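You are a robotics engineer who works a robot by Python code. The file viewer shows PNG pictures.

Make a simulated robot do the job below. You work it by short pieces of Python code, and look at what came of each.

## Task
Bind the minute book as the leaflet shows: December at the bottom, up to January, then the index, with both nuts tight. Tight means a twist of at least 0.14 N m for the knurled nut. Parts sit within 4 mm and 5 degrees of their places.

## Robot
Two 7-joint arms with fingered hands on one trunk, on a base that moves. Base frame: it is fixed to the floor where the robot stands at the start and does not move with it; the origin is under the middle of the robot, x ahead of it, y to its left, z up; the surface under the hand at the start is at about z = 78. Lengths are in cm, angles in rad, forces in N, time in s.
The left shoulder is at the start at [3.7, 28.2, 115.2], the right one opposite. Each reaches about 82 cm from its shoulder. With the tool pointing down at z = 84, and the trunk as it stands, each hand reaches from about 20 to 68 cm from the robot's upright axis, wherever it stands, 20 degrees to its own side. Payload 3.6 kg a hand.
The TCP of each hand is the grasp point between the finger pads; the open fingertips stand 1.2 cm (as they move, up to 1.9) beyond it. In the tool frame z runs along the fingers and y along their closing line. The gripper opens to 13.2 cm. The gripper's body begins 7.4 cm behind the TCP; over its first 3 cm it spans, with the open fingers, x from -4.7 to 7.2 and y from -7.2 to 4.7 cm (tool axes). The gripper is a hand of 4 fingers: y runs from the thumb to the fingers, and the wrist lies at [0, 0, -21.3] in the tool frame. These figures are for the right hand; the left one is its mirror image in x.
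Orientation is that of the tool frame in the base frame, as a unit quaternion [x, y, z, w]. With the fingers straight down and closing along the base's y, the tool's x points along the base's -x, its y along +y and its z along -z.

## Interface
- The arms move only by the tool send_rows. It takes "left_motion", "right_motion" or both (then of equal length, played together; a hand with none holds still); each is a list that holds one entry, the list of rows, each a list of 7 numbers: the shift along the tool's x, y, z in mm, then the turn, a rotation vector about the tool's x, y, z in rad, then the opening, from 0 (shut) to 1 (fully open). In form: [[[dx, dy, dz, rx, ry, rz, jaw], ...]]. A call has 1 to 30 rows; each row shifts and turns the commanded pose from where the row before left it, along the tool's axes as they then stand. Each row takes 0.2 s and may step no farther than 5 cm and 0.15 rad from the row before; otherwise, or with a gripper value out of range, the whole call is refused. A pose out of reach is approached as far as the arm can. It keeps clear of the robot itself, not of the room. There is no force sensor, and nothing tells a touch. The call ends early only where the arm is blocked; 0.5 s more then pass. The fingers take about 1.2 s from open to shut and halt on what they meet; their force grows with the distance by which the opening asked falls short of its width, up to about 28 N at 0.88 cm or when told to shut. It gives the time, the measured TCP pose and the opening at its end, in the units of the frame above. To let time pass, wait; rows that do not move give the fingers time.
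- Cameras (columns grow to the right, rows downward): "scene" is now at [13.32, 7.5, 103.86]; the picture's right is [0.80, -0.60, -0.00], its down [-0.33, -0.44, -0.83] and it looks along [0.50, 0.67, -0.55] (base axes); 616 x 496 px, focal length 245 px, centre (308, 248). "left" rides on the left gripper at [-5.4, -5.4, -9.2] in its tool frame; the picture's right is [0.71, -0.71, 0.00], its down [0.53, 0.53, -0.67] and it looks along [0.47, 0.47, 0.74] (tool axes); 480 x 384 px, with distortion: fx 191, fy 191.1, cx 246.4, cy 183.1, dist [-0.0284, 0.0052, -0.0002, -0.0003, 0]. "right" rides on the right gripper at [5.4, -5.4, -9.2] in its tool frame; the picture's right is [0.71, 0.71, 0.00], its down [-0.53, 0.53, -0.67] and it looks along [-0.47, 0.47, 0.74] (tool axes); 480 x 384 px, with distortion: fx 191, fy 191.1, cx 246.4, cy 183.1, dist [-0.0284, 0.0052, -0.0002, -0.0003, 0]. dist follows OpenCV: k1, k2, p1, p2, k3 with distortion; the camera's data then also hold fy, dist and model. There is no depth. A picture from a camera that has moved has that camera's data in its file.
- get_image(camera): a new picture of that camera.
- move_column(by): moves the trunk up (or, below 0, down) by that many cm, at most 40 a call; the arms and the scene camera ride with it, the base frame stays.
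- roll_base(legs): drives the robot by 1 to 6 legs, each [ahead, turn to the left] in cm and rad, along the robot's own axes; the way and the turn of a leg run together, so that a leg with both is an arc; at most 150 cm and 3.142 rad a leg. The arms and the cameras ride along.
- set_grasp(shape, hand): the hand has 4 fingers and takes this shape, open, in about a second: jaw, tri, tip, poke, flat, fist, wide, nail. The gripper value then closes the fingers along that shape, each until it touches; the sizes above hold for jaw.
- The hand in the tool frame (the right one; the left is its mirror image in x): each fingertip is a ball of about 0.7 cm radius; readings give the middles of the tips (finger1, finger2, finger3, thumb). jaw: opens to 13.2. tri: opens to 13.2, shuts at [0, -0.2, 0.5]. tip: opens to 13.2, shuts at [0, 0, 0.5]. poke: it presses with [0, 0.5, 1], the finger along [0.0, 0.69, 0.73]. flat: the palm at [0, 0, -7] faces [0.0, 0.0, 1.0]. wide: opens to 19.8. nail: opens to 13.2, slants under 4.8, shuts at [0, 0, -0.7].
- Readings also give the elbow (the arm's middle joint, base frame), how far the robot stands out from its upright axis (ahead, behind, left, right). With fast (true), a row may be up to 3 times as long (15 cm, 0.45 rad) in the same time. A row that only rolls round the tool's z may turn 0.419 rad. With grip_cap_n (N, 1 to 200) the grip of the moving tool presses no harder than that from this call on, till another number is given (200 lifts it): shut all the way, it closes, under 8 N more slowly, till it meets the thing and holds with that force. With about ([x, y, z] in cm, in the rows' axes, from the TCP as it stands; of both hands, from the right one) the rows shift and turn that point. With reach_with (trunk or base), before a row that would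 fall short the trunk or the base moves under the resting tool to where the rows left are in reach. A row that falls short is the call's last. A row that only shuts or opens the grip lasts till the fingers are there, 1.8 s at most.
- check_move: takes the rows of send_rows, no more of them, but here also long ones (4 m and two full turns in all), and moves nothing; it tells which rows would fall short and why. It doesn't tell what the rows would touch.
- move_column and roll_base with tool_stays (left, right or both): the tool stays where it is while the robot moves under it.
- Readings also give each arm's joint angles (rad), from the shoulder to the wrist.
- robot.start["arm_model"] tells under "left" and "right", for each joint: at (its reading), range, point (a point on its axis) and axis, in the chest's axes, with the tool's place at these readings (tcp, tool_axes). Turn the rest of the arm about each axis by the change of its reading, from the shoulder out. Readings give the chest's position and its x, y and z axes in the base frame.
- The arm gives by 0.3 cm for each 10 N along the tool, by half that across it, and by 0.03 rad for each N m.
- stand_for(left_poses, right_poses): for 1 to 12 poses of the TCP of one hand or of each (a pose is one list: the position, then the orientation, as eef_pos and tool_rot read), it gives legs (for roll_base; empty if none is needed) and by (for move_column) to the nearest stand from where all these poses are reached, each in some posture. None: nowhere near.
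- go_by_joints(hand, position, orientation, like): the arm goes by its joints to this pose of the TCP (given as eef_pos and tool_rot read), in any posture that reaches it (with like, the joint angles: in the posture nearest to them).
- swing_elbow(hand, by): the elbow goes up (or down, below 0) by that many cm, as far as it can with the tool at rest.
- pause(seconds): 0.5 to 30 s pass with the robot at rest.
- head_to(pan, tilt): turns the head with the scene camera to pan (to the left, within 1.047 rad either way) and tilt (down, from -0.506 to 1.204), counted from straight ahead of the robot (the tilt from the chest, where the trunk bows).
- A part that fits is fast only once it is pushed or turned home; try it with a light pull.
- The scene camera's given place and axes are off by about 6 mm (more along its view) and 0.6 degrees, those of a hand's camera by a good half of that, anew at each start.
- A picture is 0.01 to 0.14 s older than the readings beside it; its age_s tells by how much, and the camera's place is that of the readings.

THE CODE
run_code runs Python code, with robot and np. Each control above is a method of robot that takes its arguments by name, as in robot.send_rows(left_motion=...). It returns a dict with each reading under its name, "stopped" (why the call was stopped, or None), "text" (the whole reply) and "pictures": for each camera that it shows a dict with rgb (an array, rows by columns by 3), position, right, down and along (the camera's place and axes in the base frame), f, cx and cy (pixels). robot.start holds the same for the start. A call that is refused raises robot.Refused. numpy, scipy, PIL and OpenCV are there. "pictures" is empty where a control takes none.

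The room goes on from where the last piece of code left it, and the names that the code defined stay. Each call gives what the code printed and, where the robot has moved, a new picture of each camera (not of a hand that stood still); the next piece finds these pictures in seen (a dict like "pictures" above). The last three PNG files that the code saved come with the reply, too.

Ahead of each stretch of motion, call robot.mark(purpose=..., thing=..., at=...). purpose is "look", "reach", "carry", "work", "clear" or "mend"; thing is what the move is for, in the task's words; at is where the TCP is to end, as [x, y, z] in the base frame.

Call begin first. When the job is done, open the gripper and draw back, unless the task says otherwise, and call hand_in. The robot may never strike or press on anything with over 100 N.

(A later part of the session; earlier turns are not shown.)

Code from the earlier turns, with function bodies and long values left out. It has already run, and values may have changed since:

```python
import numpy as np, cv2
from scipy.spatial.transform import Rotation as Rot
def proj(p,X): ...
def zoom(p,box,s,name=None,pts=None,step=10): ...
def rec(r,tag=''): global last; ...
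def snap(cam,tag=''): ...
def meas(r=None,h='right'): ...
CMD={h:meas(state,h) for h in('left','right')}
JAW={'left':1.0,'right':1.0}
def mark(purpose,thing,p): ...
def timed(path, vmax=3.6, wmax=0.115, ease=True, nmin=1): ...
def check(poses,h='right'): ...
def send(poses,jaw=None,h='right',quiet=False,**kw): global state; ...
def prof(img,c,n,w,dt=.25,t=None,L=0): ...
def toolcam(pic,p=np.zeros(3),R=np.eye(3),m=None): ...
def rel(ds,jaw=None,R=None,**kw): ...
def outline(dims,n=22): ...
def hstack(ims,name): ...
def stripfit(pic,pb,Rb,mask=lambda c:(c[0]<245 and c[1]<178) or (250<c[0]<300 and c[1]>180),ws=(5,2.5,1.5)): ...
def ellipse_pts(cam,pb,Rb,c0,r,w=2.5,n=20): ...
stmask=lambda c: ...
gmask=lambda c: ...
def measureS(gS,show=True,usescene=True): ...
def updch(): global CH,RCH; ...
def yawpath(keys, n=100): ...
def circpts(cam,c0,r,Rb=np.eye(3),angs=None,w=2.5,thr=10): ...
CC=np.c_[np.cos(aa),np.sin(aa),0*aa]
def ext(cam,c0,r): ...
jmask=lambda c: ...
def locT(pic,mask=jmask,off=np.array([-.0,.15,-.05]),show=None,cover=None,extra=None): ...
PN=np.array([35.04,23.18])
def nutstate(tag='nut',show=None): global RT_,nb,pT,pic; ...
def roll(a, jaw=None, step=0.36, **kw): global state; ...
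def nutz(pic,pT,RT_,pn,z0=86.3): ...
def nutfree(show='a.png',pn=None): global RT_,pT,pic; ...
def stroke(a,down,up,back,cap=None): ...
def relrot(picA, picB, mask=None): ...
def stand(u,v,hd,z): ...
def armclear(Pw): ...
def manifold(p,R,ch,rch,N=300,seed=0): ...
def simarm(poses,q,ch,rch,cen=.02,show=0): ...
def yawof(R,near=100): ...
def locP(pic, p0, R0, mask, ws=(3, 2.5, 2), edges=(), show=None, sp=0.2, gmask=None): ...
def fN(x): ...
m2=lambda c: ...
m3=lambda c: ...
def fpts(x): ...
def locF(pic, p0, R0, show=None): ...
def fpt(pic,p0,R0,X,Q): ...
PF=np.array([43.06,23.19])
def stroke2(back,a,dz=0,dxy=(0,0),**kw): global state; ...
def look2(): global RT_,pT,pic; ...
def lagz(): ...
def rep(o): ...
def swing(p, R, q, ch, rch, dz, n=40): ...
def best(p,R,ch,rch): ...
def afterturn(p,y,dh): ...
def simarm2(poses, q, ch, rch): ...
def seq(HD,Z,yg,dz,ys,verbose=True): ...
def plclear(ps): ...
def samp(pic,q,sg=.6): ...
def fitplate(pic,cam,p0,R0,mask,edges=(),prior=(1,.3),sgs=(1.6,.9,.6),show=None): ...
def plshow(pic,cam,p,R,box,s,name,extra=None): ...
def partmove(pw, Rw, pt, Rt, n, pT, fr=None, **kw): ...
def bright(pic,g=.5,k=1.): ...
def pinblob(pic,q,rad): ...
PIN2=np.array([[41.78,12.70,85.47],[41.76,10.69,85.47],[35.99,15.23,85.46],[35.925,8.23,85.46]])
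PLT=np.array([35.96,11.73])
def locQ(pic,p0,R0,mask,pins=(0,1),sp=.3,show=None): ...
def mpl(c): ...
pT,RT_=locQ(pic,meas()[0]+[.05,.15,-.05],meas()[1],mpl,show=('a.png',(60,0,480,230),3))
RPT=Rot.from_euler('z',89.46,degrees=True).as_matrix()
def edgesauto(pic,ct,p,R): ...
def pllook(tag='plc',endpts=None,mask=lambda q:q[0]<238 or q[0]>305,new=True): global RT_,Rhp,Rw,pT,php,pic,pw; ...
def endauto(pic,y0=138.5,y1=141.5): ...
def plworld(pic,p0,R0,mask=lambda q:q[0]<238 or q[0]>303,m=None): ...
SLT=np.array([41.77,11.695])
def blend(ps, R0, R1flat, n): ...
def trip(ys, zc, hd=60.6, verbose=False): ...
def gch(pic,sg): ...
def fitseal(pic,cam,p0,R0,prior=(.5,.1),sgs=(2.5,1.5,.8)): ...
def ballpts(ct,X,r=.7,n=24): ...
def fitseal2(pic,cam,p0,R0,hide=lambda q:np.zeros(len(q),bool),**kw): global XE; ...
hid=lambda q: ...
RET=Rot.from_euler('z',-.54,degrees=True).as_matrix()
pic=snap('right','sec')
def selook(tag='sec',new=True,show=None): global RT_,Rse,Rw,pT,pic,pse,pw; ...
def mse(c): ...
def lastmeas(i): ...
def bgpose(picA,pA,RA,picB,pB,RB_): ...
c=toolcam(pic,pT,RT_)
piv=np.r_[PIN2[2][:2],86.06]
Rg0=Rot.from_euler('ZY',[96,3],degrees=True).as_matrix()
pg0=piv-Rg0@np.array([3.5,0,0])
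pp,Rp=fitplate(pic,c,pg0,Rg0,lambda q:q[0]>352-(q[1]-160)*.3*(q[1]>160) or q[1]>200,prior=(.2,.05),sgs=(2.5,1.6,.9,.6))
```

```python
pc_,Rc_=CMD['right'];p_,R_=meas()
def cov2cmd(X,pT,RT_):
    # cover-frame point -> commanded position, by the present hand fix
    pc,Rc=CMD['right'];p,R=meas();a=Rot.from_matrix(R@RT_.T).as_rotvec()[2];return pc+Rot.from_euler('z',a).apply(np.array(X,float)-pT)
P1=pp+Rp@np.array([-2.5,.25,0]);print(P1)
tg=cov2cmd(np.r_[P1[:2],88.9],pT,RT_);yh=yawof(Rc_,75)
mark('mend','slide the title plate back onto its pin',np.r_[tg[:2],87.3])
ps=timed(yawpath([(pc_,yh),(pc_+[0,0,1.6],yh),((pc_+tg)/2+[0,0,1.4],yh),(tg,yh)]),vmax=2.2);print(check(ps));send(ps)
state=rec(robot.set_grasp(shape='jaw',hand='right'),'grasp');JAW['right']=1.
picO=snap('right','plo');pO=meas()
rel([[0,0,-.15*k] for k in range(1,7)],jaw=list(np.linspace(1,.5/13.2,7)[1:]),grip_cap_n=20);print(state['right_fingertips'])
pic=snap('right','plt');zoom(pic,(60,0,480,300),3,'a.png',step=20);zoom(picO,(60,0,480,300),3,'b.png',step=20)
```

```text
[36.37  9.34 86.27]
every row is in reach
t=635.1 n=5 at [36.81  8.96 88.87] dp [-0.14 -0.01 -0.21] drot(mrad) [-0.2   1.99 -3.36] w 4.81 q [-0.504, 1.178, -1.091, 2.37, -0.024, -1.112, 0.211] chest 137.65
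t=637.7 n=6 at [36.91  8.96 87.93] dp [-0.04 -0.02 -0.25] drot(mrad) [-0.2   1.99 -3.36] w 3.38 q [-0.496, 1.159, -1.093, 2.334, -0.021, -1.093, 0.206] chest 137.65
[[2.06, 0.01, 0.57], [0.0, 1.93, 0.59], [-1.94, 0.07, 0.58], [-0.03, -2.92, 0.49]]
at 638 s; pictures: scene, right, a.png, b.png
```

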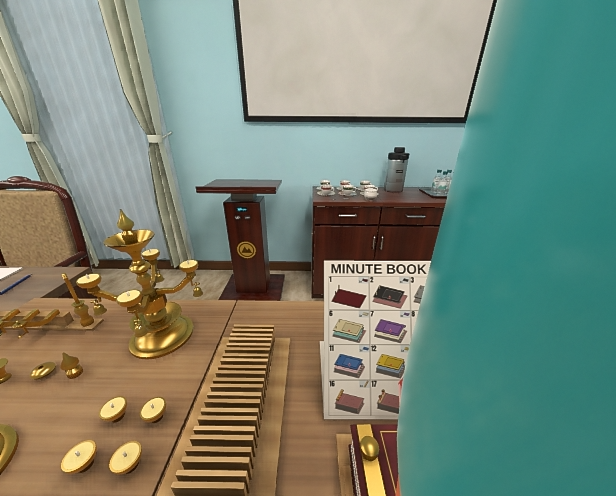

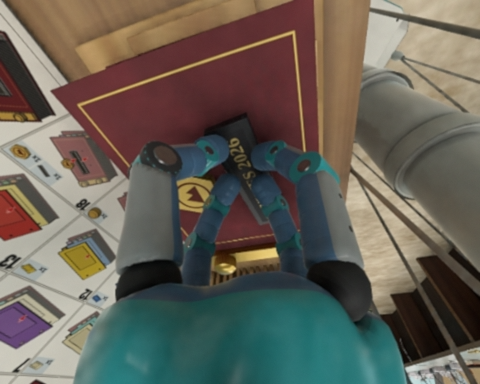

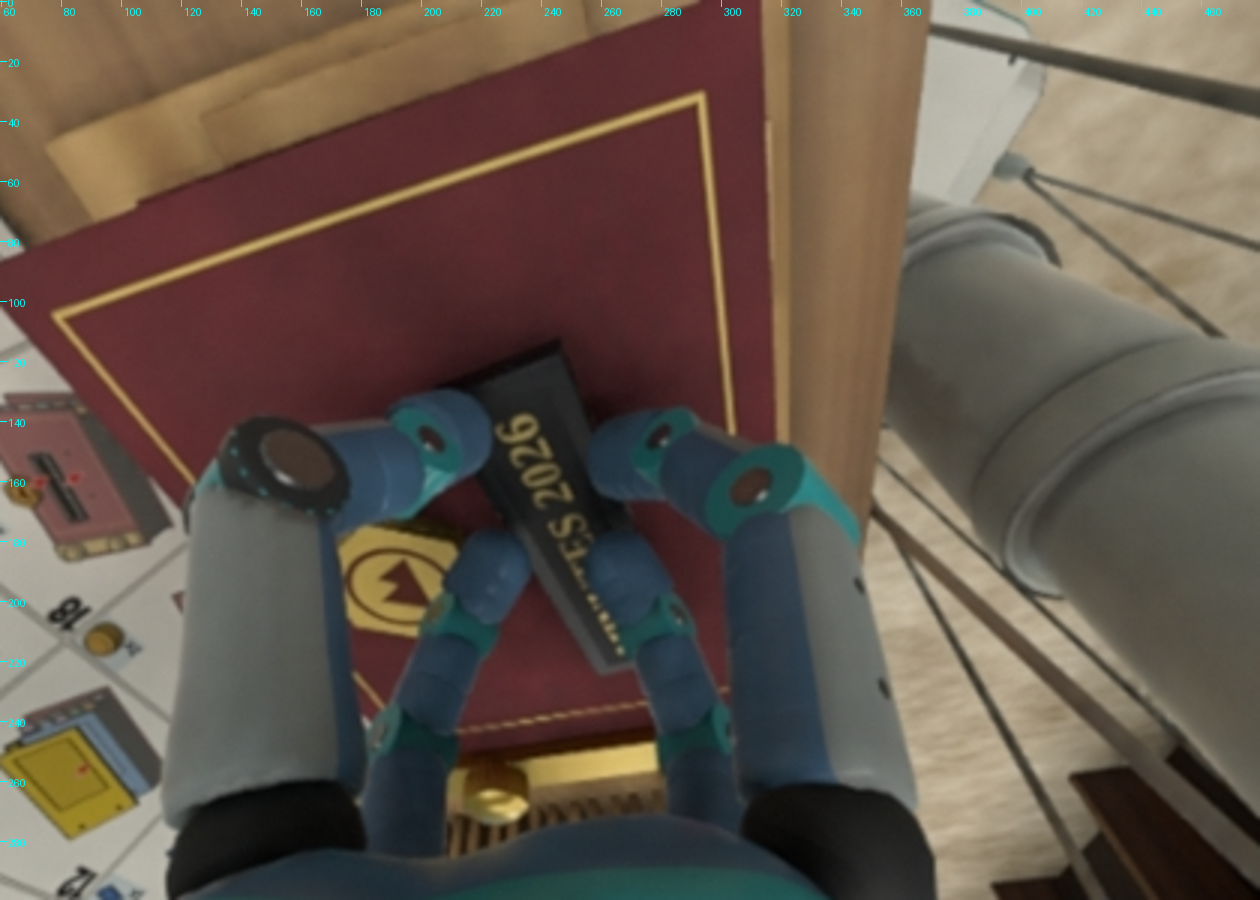

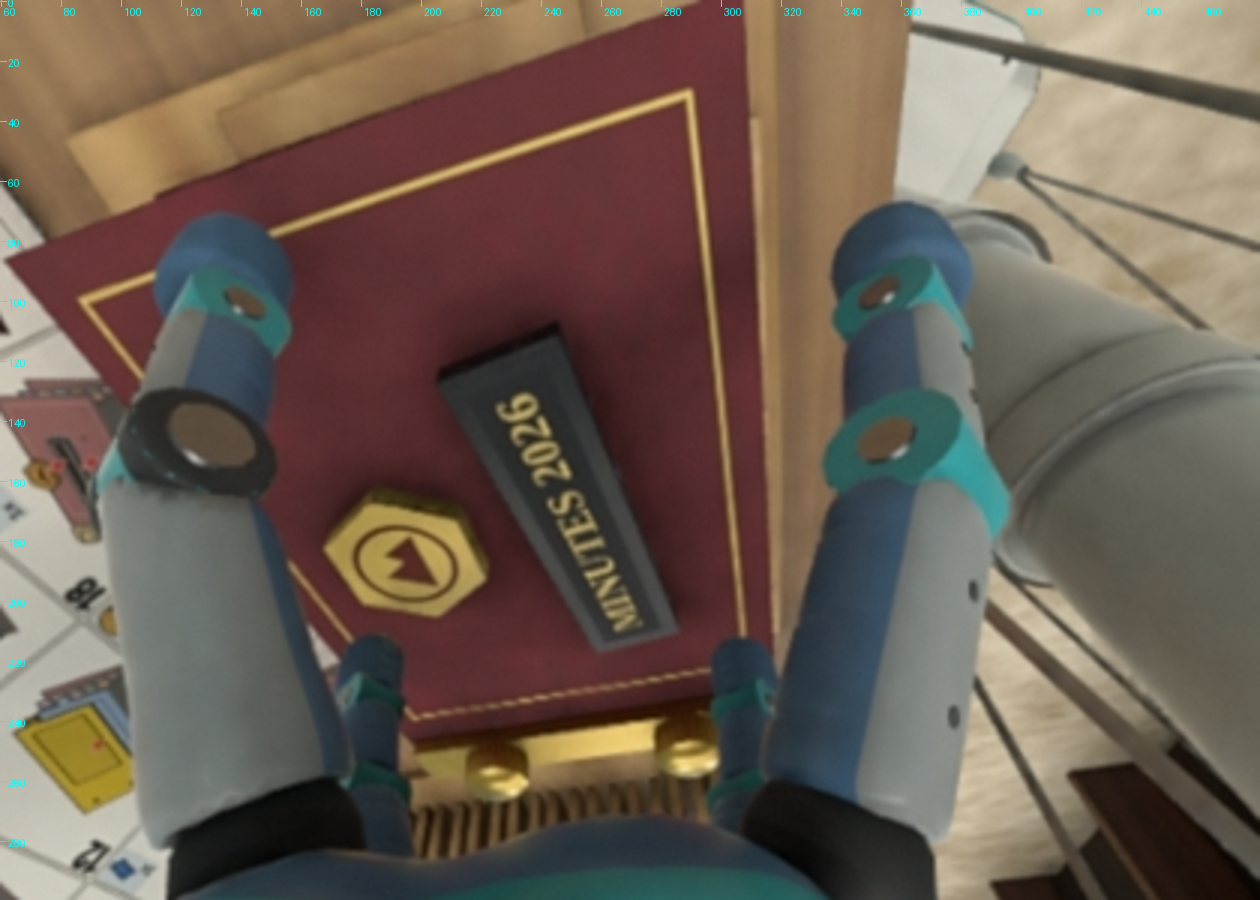

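```python
def mopen(c):
    x,y=c
    return (108<x<160 and y>68) or (92<x<176 and y>128) or (170<x<198 and y>208) or (295<x<320 and y>208) or (x>314 and y>64) or y>268
pTo,RTo=locQ(picO,pO[0]+[-.38,.25,0],Rot.from_euler('z',-1.4,degrees=True).as_matrix()@pO[1],mopen,pins=());cO=toolcam(picO,pTo,RTo)
def pledges(pic,cam,p,R,hide=lambda q:False):
    img=pic['rgb'].astype(float)**.5*16;out=[]
    cx=R.T@(cam['position']-p)
    for A,Bq,nv in(((-5.5,-1.5),(5.5,-1.5),(0,-1)),((-5.5,1.5),(5.5,1.5),(0,1)),((5.5,-1.5),(5.5,1.5),(1,0)),((-5.5,-1.5),(-5.5,1.5),(-1,0))):
        if (cx[:2]-np.array(A))@np.array(nv)>0:continue   # only edges whose side face is hidden
        A3,B3=A+(0,),Bq+(0,);X=np.array(A3)+np.linspace(.08,.92,14)[:,None]*(np.array(B3)-np.array(A3));Q=proj(cam,p+X@R.T);pts=[]
        for i in range(13):
            if hide(Q[i]):continue
            t=Q[i+1]-Q[i];t/=np.linalg.norm(t);nn=np.array([-t[1],t[0]]);s,g=prof(img,Q[i],nn,3.5,t=t,L=1);g=g[:,0]-g[:,1];dd=np.abs(g[4:]-g[:-4]);sm=s[2:-2];ok=np.abs(sm)<=2;j=np.where(ok)[0][dd[ok].argmax()]
            k=(np.abs(sm-sm[j])<1.3)&(dd>.5*dd[j]);pts.append(Q[i]+nn*(sm[k]*(dd[k]-.5*dd[j])).sum()/(dd[k]-.5*dd[j]).sum())
        out.append(((A3,B3),pts[::2]))
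    return out
pp,Rp=fitplate(picO,cO,pp,Rp,lambda q:False,prior=(.2,.05),sgs=(1.6,.9));pp,Rp=fitplate(picO,cO,pp,Rp,lambda q:False,edges=pledges(picO,cO,pp,Rp),prior=(.2,.05),sgs=(.6,))
print('holes',pp+np.array([[3.5,0,-.75],[-3.5,0,-.75]])@Rp.T)
a=fitseal(picO,cO,np.r_[SLT,85.93],RET,prior=(.2,.02))
pic=snap('right','plt');zoom(pic,(150,90,340,250),6,'a.png',step=10)
print([proj(cO,np.r_[q,87.12]).round(1) for q in(PN,PF)]);zoom(picO,(190,225,320,275),9,'b.png',step=5,pts=np.vstack([proj(cO,np.r_[q,87.12]+1.32*CC[::8]) for q in(PN,PF)]))
```

```text
tool [36.42  9.32 88.82] vs prior [-0.05  0.1  -0.03] drot [-0.04 -0.01 -0.08] [83 61 82  5] 0.08 []
 plate [36.46 11.9  86.14] yaw,pitch,roll [96.23  1.91  0.55] rms 0.33 5886 []
 plate [36.47 11.96 86.06] yaw,pitch,roll [96.2   1.47  1.41] rms 0.33 5886 [-1.8 -1.5 -0.1  0.2 -0.  -0.3 -0.3  0.3 -0.1  0.1  0.1 -0.2 -0.8 -1. ]
holes [[36.08 15.42 85.23]
 [36.84  8.46 85.4 ]]
 seal [41.89 11.85 85.85] [-1.17  0.29  1.23] rms 0.25
[array([288.9, 250.7]), array([225. , 259.7])]
at 638 s; pictures: a.png, b.png
```

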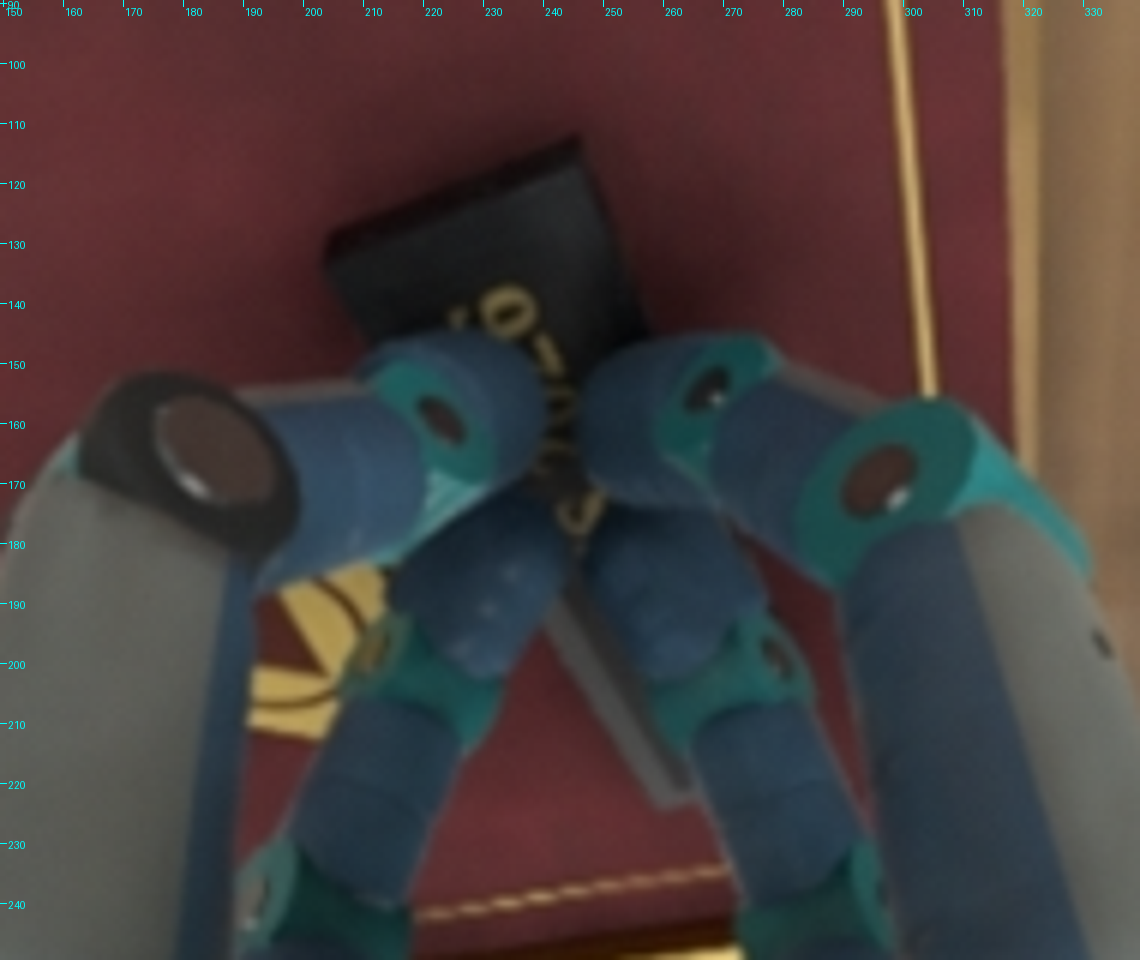

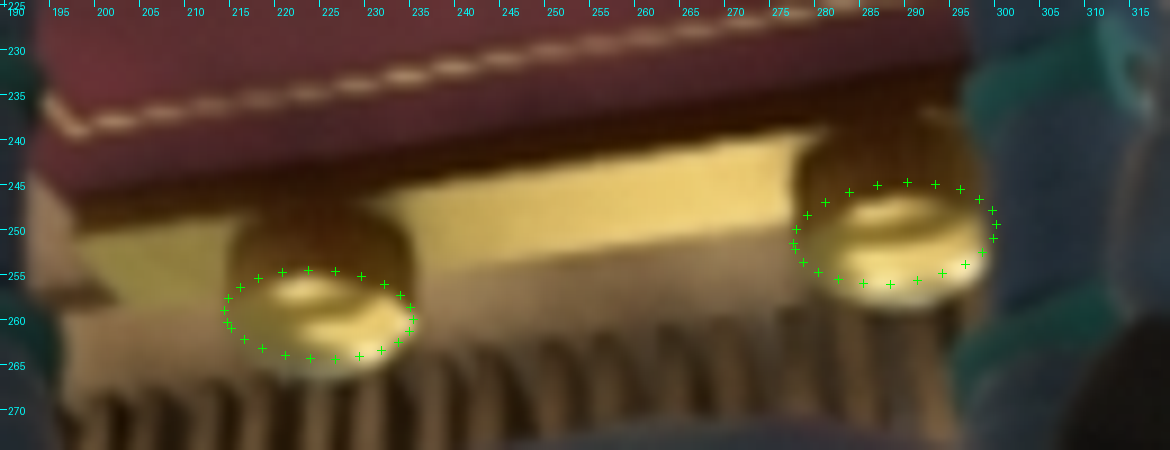

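```python
def mbun(c):
    x,y=c
    if 219<x<268 and 226<y<250:return False
    return (143<x<335 and y>143) or y>268
def bunlook(tag='plt'):
    global pic,pT,RT_,pp,Rp
    pic=snap('right',tag);p,R=meas();pT,RT_=locQ(pic,p+[-.38,.3,-.03],Rot.from_euler('z',BY,degrees=True).as_matrix()@R,mbun,pins=(),sp=.5)
    print('   tips',state['right_fingertips'],'vis-cmd',pT-CMD['right'][0],'cover yaw vs table',np.degrees(Rot.from_matrix(R@RT_.T).as_rotvec()[2])-.54)
    c=toolcam(pic,pT,RT_);pb=dict(pic);pb['rgb']=bright(pic,.7,1.2)
    pts=[proj(c,np.r_[PLT+[.015,.02],86.06]+RPT@X) for X,t,N in outline((11,3,5.5),16)]
    zoom(pb,(170,95,320,250),6.5,'a.png',step=10,pts=np.array(pts))
BY=-1.4
bunlook();z_free=pT[2]-CMD['right'][0][2]
rel([[-.08,0,-.45],[-.08,0,-.8]]);bunlook()
```

```text
tool [36.47  9.33 87.88] vs prior [-0.07  0.07 -0.02] drot [-0.07  0.11 -0.06] [42 90 33 34] 0.03 []
   tips [[2.06, 0.01, 0.57], [0.0, 1.93, 0.59], [-1.94, 0.07, 0.58], [-0.03, -2.92, 0.49]] vis-cmd [-0.49  0.35 -0.3 ] cover yaw vs table 0.9206464450620173
t=639.0 n=2 at [36.64  9.08 87.3 ] dp [-0.23  0.11 -0.08] drot(mrad) [ 1.6   4.18 -3.36] w 0.46 q [-0.492, 1.145, -1.096, 2.314, -0.023, -1.086, 0.202] chest 137.65
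 tool [36.33  9.37 87.34] vs prior [ 0.07 -0.01  0.07] drot [-0.23 -0.08 -0.05] [43 90 31 38] 0.04 []
   tips [[0.81, 0.0, 0.5], [0.0, 0.81, 0.55], [-0.78, -0.03, 0.5], [0.01, -0.75, 0.55]] vis-cmd [-0.55  0.39 -0.04] cover yaw vs table 0.9137203246965233
at 639 s; pictures: scene, right, a.png
```

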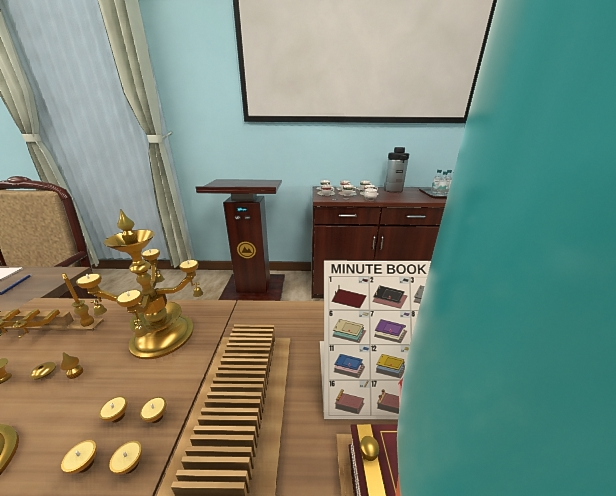

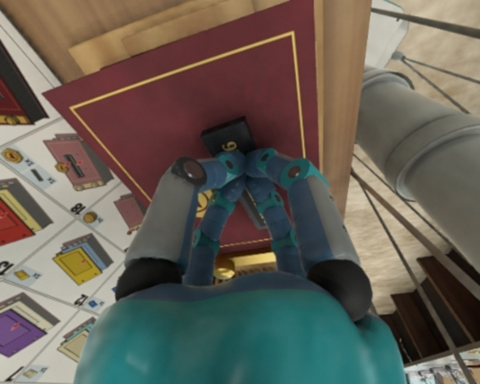

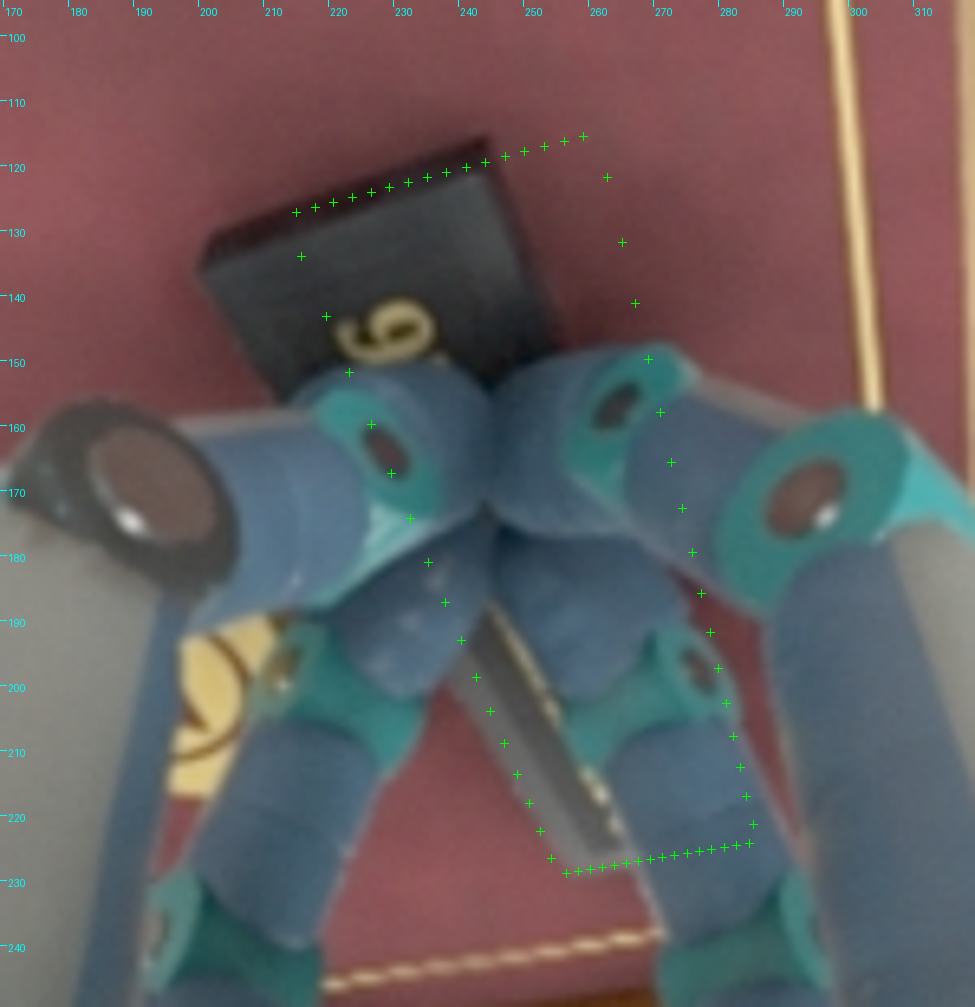

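```python
pc_,Rc_=CMD['right'];pv=np.array([36.0,15.25,0]);rv=pT*[1,1,0]-pv;ps=[]
for f in (.15,.4,.65,.85,1):
    Rz=Rot.from_euler('z',-6.8*f,degrees=True).as_matrix();ps.append((pc_+Rz@rv-rv+[0,-.06*f,.06],Rz@Rc_))
send(ps);bunlook()
```

```text
t=640.6 n=5 at [36.13  9.   87.36] dp [-0.04  0.08 -0.08] drot(mrad) [-1.84 -4.07 -0.24] w 0.43 q [-0.534, 1.112, -1.065, 2.316, -0.042, -1.108, 0.288] chest 137.65
 tool [35.91  9.34 87.38] vs prior [0.16 0.04 0.05] drot [-0.02  0.01  0.57] [38 90 33 34] 0.03 []
   tips [[0.91, 0.02, 0.58], [-0.01, 0.93, 0.53], [-0.87, 0.08, 0.54], [-0.01, -0.91, 0.45]] vis-cmd [-0.26  0.42 -0.06] cover yaw vs table 0.29492662647873336
at 641 s; pictures: scene, right, a.png
```

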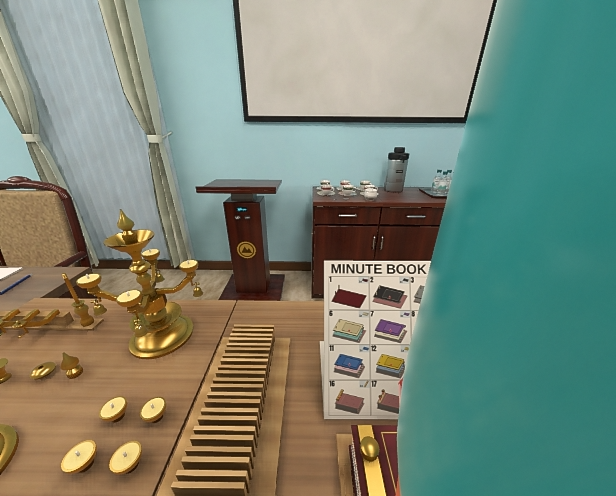

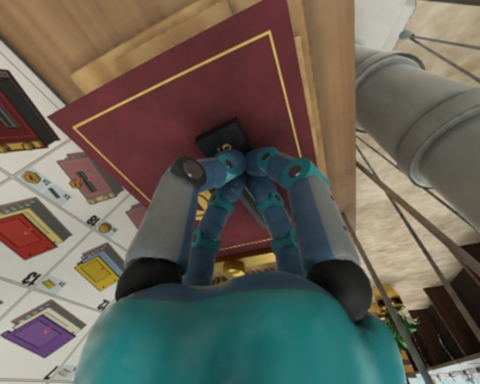

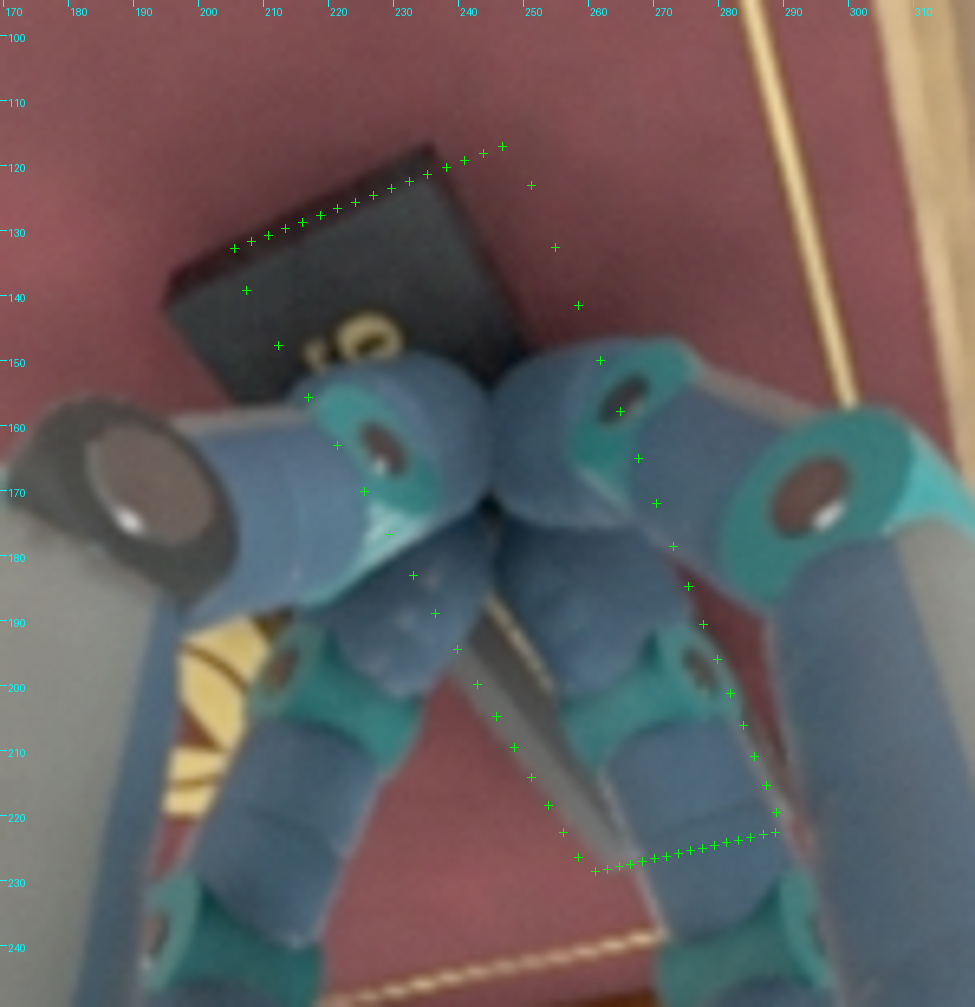

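```python
BY=-.8;pc_,Rc_=CMD['right'];p,R=meas()
vo=np.array([-.3,.33,-.28])   # vision minus command, unloaded
tg=np.array([35.3,5.7,0])-vo;op=7/13.2
ps=[(pc_+[0,0,.5],Rc_),(np.r_[pc_[:2]*.8+tg[:2]*.2,88.2],Rc_),(np.r_[pc_[:2]*.5+tg[:2]*.5,88.3],Rc_),(np.r_[pc_[:2]*.2+tg[:2]*.8,88.25],Rc_),(np.r_[tg[:2],88.1],Rc_),(np.r_[tg[:2],87.9],Rc_)]
print(check(ps+[(np.r_[tg[:2],86.7],Rc_)]));send(ps,jaw=[JAW['right'],op,op,op,op,op]);print(state['right_fingertips'])
def mop7(c):
    x,y=c
    if 222<x<268 and y<268:return False
    return (97<x<390 and y>108) or y>268
def openlook(tag='plu',fit=True):
    global pic,pT,RT_,pp,Rp
    pic=snap('right',tag);p,R=meas();pT,RT_=locQ(pic,p+[-.2,.25,-.03],Rot.from_euler('z',BY,degrees=True).as_matrix()@R,mop7,pins=(),sp=.5)
    print('   tips (cover frame)',(pT+np.array(state['right_fingertips'])@RT_.T).round(2).tolist(),'cover yaw vs table',np.degrees(Rot.from_matrix(R@RT_.T).as_rotvec()[2])-.54)
    c=toolcam(pic,pT,RT_);pb=dict(pic);pb['rgb']=bright(pic,.7,1.2)
    pts=[proj(c,np.r_[PLT+[.015,.02],86.06]+RPT@X) for X,t,N in outline((11,3,5.5),16)]
    zoom(pb,(160,105,330,260),6.2,'a.png',step=10,pts=np.array(pts));return c
c=openlook()
```

```text
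every row is in reach
t=642.1 n=6 at [35.37  5.43 87.61] dp [-0.23  0.06 -0.29] drot(mrad) [-1.92 -2.08 -0.24] w 6.97 q [-0.634, 1.155, -1.072, 2.299, -0.145, -1.023, 0.335] chest 137.65
[[4.11, -0.01, 0.52], [0.03, 4.2, 0.55], [-4.26, -0.07, 0.5], [0.01, -4.14, 0.5]]
 tool [35.17  5.76 87.6 ] vs prior [0.   0.08 0.02] drot [ 0.    0.03 -0.04] [38 21  0  0] 0.15 []
   tips (cover frame) [[31.39, 4.14, 87.08], [33.5, 9.61, 87.04], [39.12, 7.35, 87.11], [36.78, 1.94, 87.11]] cover yaw vs table 0.29955480258496336
at 642 s; pictures: scene, right, a.png
```

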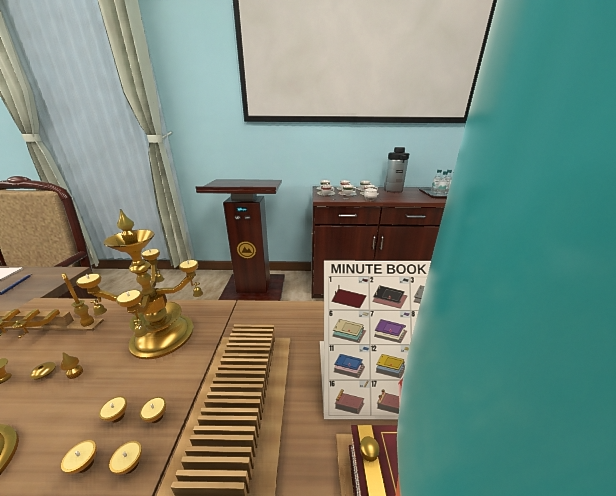

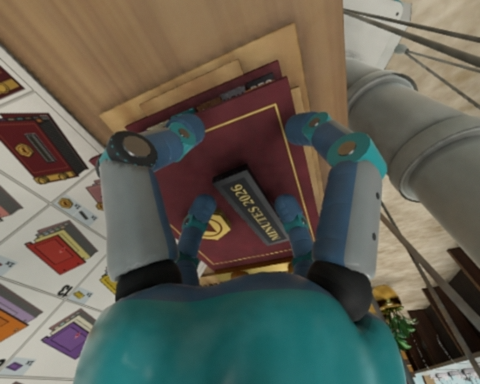

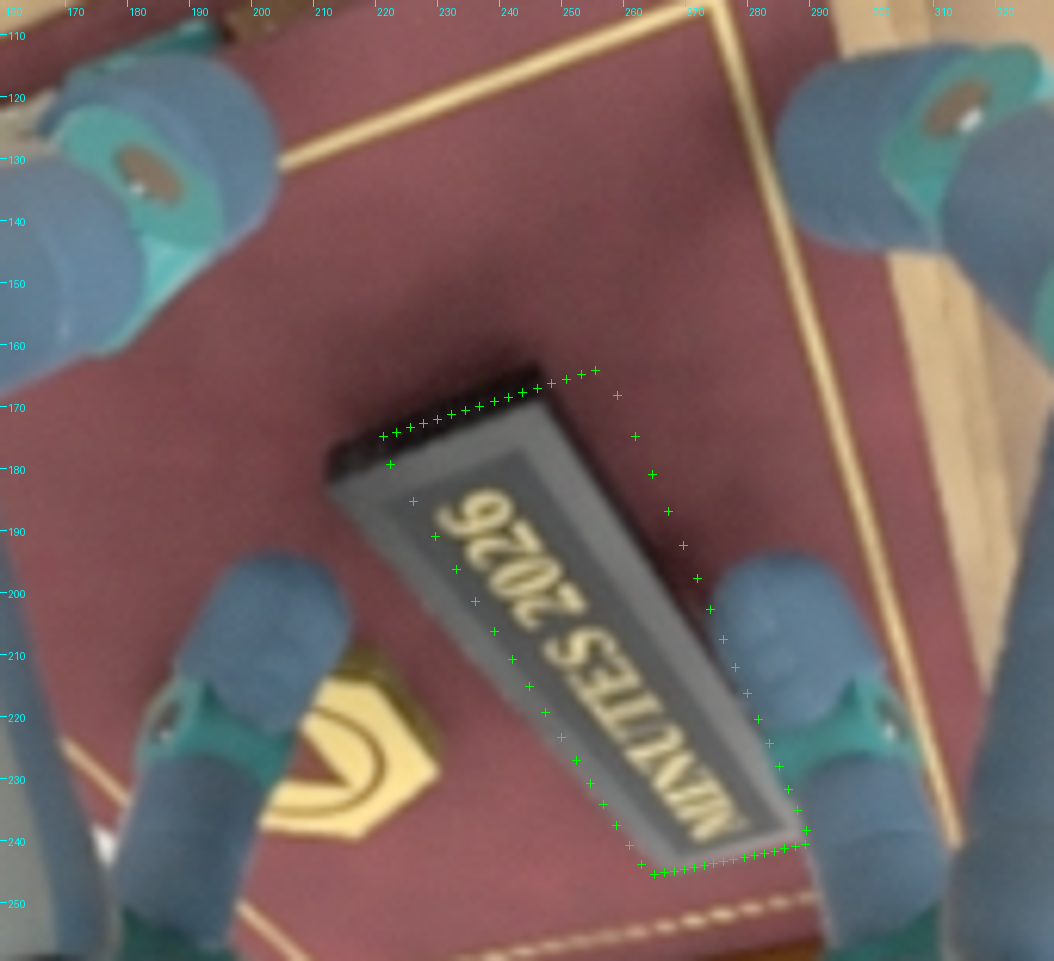

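```python
def mop7(c):
    x,y=c
    if y>266 or (x<165 and y>125) or (x>322 and y>110):return True
    if x<208 and 110<y<165 or x>281 and 108<y<150:return True
    if 175<x<220 and y>190 or 270<x<318 and y>190:return True
    return False
def plfit(pic,c):
    global pp,Rp
    hide=lambda q:(q[0]>272 and q[1]>190 and q[0]-q[1]*.4>186) or (q[0]<219 and q[1]>190)
    pp,Rp=fitplate(pic,c,pp,Rp,hide,prior=(.15,.05),sgs=(2.5,1.6,.9));pp,Rp=fitplate(pic,c,pp,Rp,hide,edges=pledges(pic,c,pp,Rp,hide),prior=(.15,.05),sgs=(.6,))
    print('   holes',(pp+np.array([[3.5,0,-.75],[-3.5,0,-.75]])@Rp.T).round(2).tolist())
c=openlook();pp=np.array([36.3,11.85,86.2]);Rp=Rot.from_euler('ZY',[94.6,2],degrees=True).as_matrix();plfit(pic,c)
side=(pp+Rp@np.array([-4.4,-1.5,0]));print('side',side,'finger3',pT+RT_@np.array(state['right_fingertips'][2]))
if (pT+RT_@np.array(state['right_fingertips'][2]))[0]-side[0]>.9:
    rel([[0,0,-.7],[0,0,-1.15]]);c=openlook();plfit(pic,c)
```

```text
tool [35.18  5.76 87.59] vs prior [0.02 0.08 0.01] drot [ 0.06  0.04 -0.06] [44 29 28  5] 0.09 []
   tips (cover frame) [[31.4, 4.15, 87.07], [33.52, 9.61, 87.03], [39.13, 7.36, 87.09], [36.79, 1.94, 87.09]] cover yaw vs table 0.3189630975786
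 plate [36.38 11.98 86.1 ] yaw,pitch,roll [95.34  2.02 -0.85] rms 0.42 5832 []
 plate [36.41 12.08 86.01] yaw,pitch,roll [95.45  1.54  0.89] rms 0.42 5832 [-1.1 -0.4 -0.2 -0.9 -0.5 -0.2 -0.6 -0.3 -0.1  0.4 -0. ]
   holes [[36.06, 15.54, 85.17], [36.73, 8.58, 85.35]]
side [38.32  7.84 86.1 ] finger3 [39.13  7.36 87.09]
at 642 s; pictures: a.png
```

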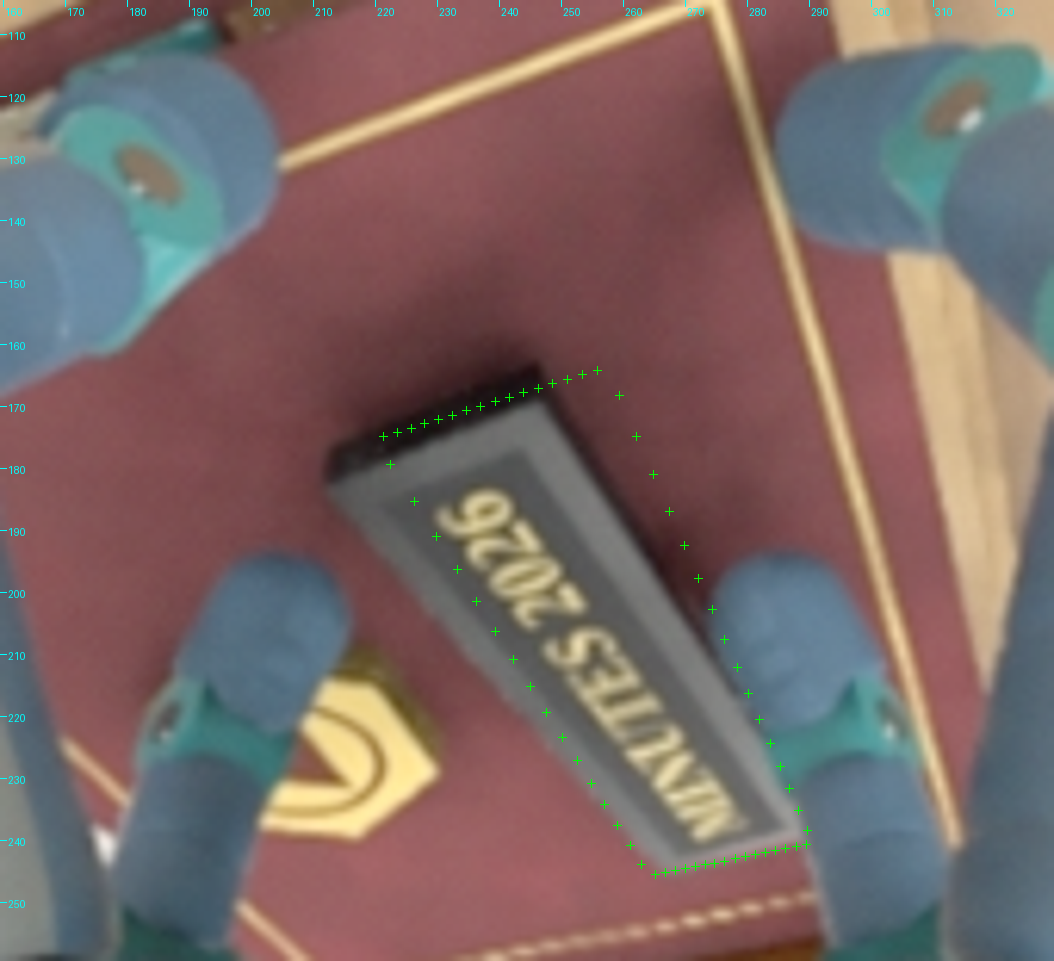

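```python
rel([[.15,0,-.55],[.15,0,-1.15],[-.15,0,-1.15],[-.5,0,-1.15],[-.8,0,-1.15]]);c=openlook();pp=np.array([36.1,11.8,86.2]);Rp=Rot.from_euler('ZY',[91.5,2],degrees=True).as_matrix();plfit(pic,c)
```

```text
t=643.5 n=5 at [34.61  5.41 86.55] dp [-0.19  0.04 -0.2 ] drot(mrad) [-1.92 -2.08 -0.24] w 6.97 q [-0.628, 1.11, -1.082, 2.257, -0.161, -1.019, 0.328] chest 137.65
 tool [34.36  5.73 86.47] vs prior [-0.04  0.07 -0.05] drot [-0.    0.05 -0.08] [20 22 31  0] 0.07 []
   tips (cover frame) [[30.58, 4.12, 85.95], [32.7, 9.58, 85.91], [38.32, 7.32, 85.98], [35.97, 1.91, 85.98]] cover yaw vs table 0.34010323403777065
 plate [36.03 11.92 85.94] yaw,pitch,roll [89.89 -0.28 -0.63] rms 0.42 5886 []
 plate [36.08 12.07 85.82] yaw,pitch,roll [90.07 -0.96  0.95] rms 0.42 5886 [-1.1 -0.7 -0.7 -0.7 -0.1 -0.5 -0.3  0.   0.2  0.3  0.1  0.1  0.1]
   holes [[36.07, 15.58, 85.13], [36.07, 8.58, 85.01]]
at 644 s; pictures: scene, right, a.png
```

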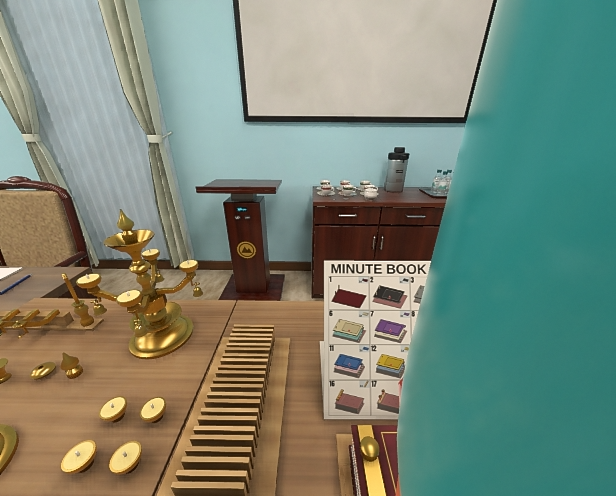

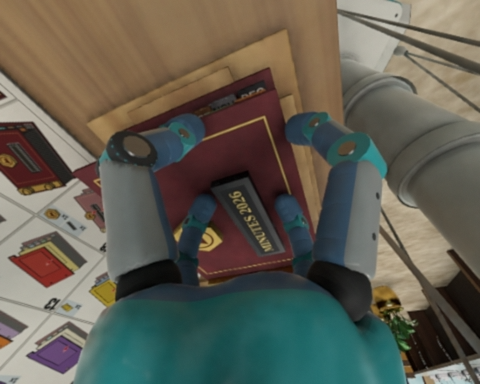

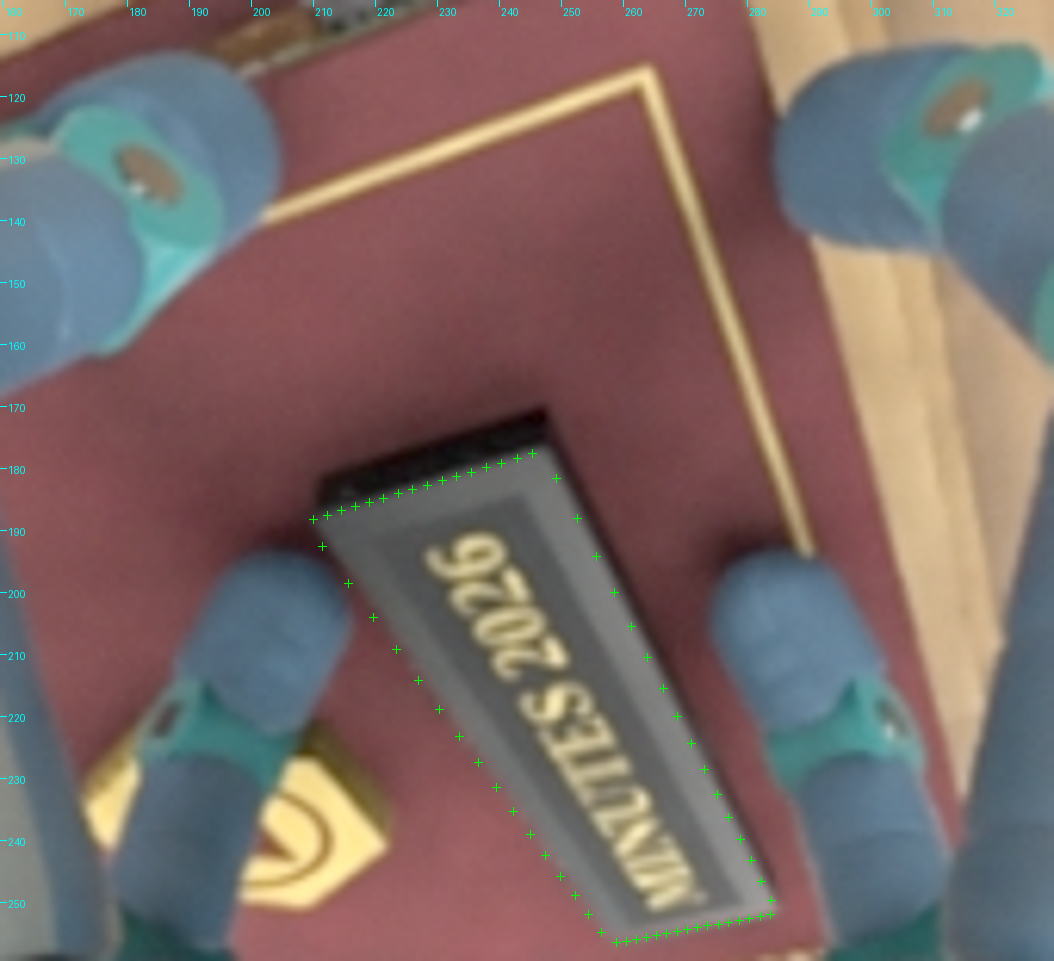

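```python
pc_,Rc_=CMD['right'];A_=np.array([35.94+.33,8.25-.36]);sh=.5/13.2
mark('work','press the title plate home',np.r_[A_,87.1])
ps=[(pc_+[.2,0,.05],Rc_),(pc_+[.25,.1,.8],Rc_),(np.r_[pc_[:2]*.7+A_*.3,88.1],Rc_),(np.r_[pc_[:2]*.3+A_*.7,88.2],Rc_),(np.r_[A_,88.1],Rc_),(np.r_[A_,88.1],Rc_)]
send(ps,jaw=[op,op,op,4.5/13.2,2/13.2,sh]);print(state['right_fingertips'])
bunlook('plv');pic0_=pic;zoom(bright(pic,.7,1.2),(170,95,320,250),5,'b.png',step=10)
if state['right_width']<1.2:
    rel([[0,0,-.7],[0,0,-1.3],[0,0,-1.7],[0,0,-2.0]]);bunlook('plv')
```

```text
t=646.4 n=6 at [36.06  7.98 87.81] dp [-0.21  0.09 -0.29] drot(mrad) [-1.92 -2.08 -0.24] w 0.85 q [-0.571, 1.14, -1.054, 2.328, -0.063, -1.082, 0.297] chest 137.65
[[0.73, -0.03, 0.45], [-0.03, 0.75, 0.43], [-0.84, 0.0, 0.36], [-0.02, -0.87, 0.35]]
 tool [35.96  8.27 87.85] vs prior [ 0.28 -0.01  0.07] drot [ 0.06  0.01 -0.07] [38 90 28 25] 0.04 []
   tips [[0.73, -0.03, 0.45], [-0.03, 0.75, 0.43], [-0.84, 0.0, 0.36], [-0.02, -0.87, 0.35]] vis-cmd [-0.31  0.38 -0.25] cover yaw vs table 0.325705019893869
t=647.6 n=4 at [36.08  7.97 86.65] dp [-0.19  0.08  0.55] drot(mrad) [-3.99 -0.16  1.62] w 0.85 q [-0.557, 1.114, -1.059, 2.281, -0.058, -1.065, 0.288] chest 137.69
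 tool [36.02  8.3  86.76] vs prior [0.32 0.04 0.14] drot [-0.3   0.01  0.04] [ 0 90 25 29] 0.02 []
   tips [[0.54, 0.05, 0.29], [-0.04, 0.66, 0.36], [-0.59, 0.01, 0.31], [0.04, -0.69, 0.32]] vis-cmd [-0.25  0.41  0.66] cover yaw vs table 0.22481146520218642
at 648 s; pictures: scene, right, b.png, a.png
```

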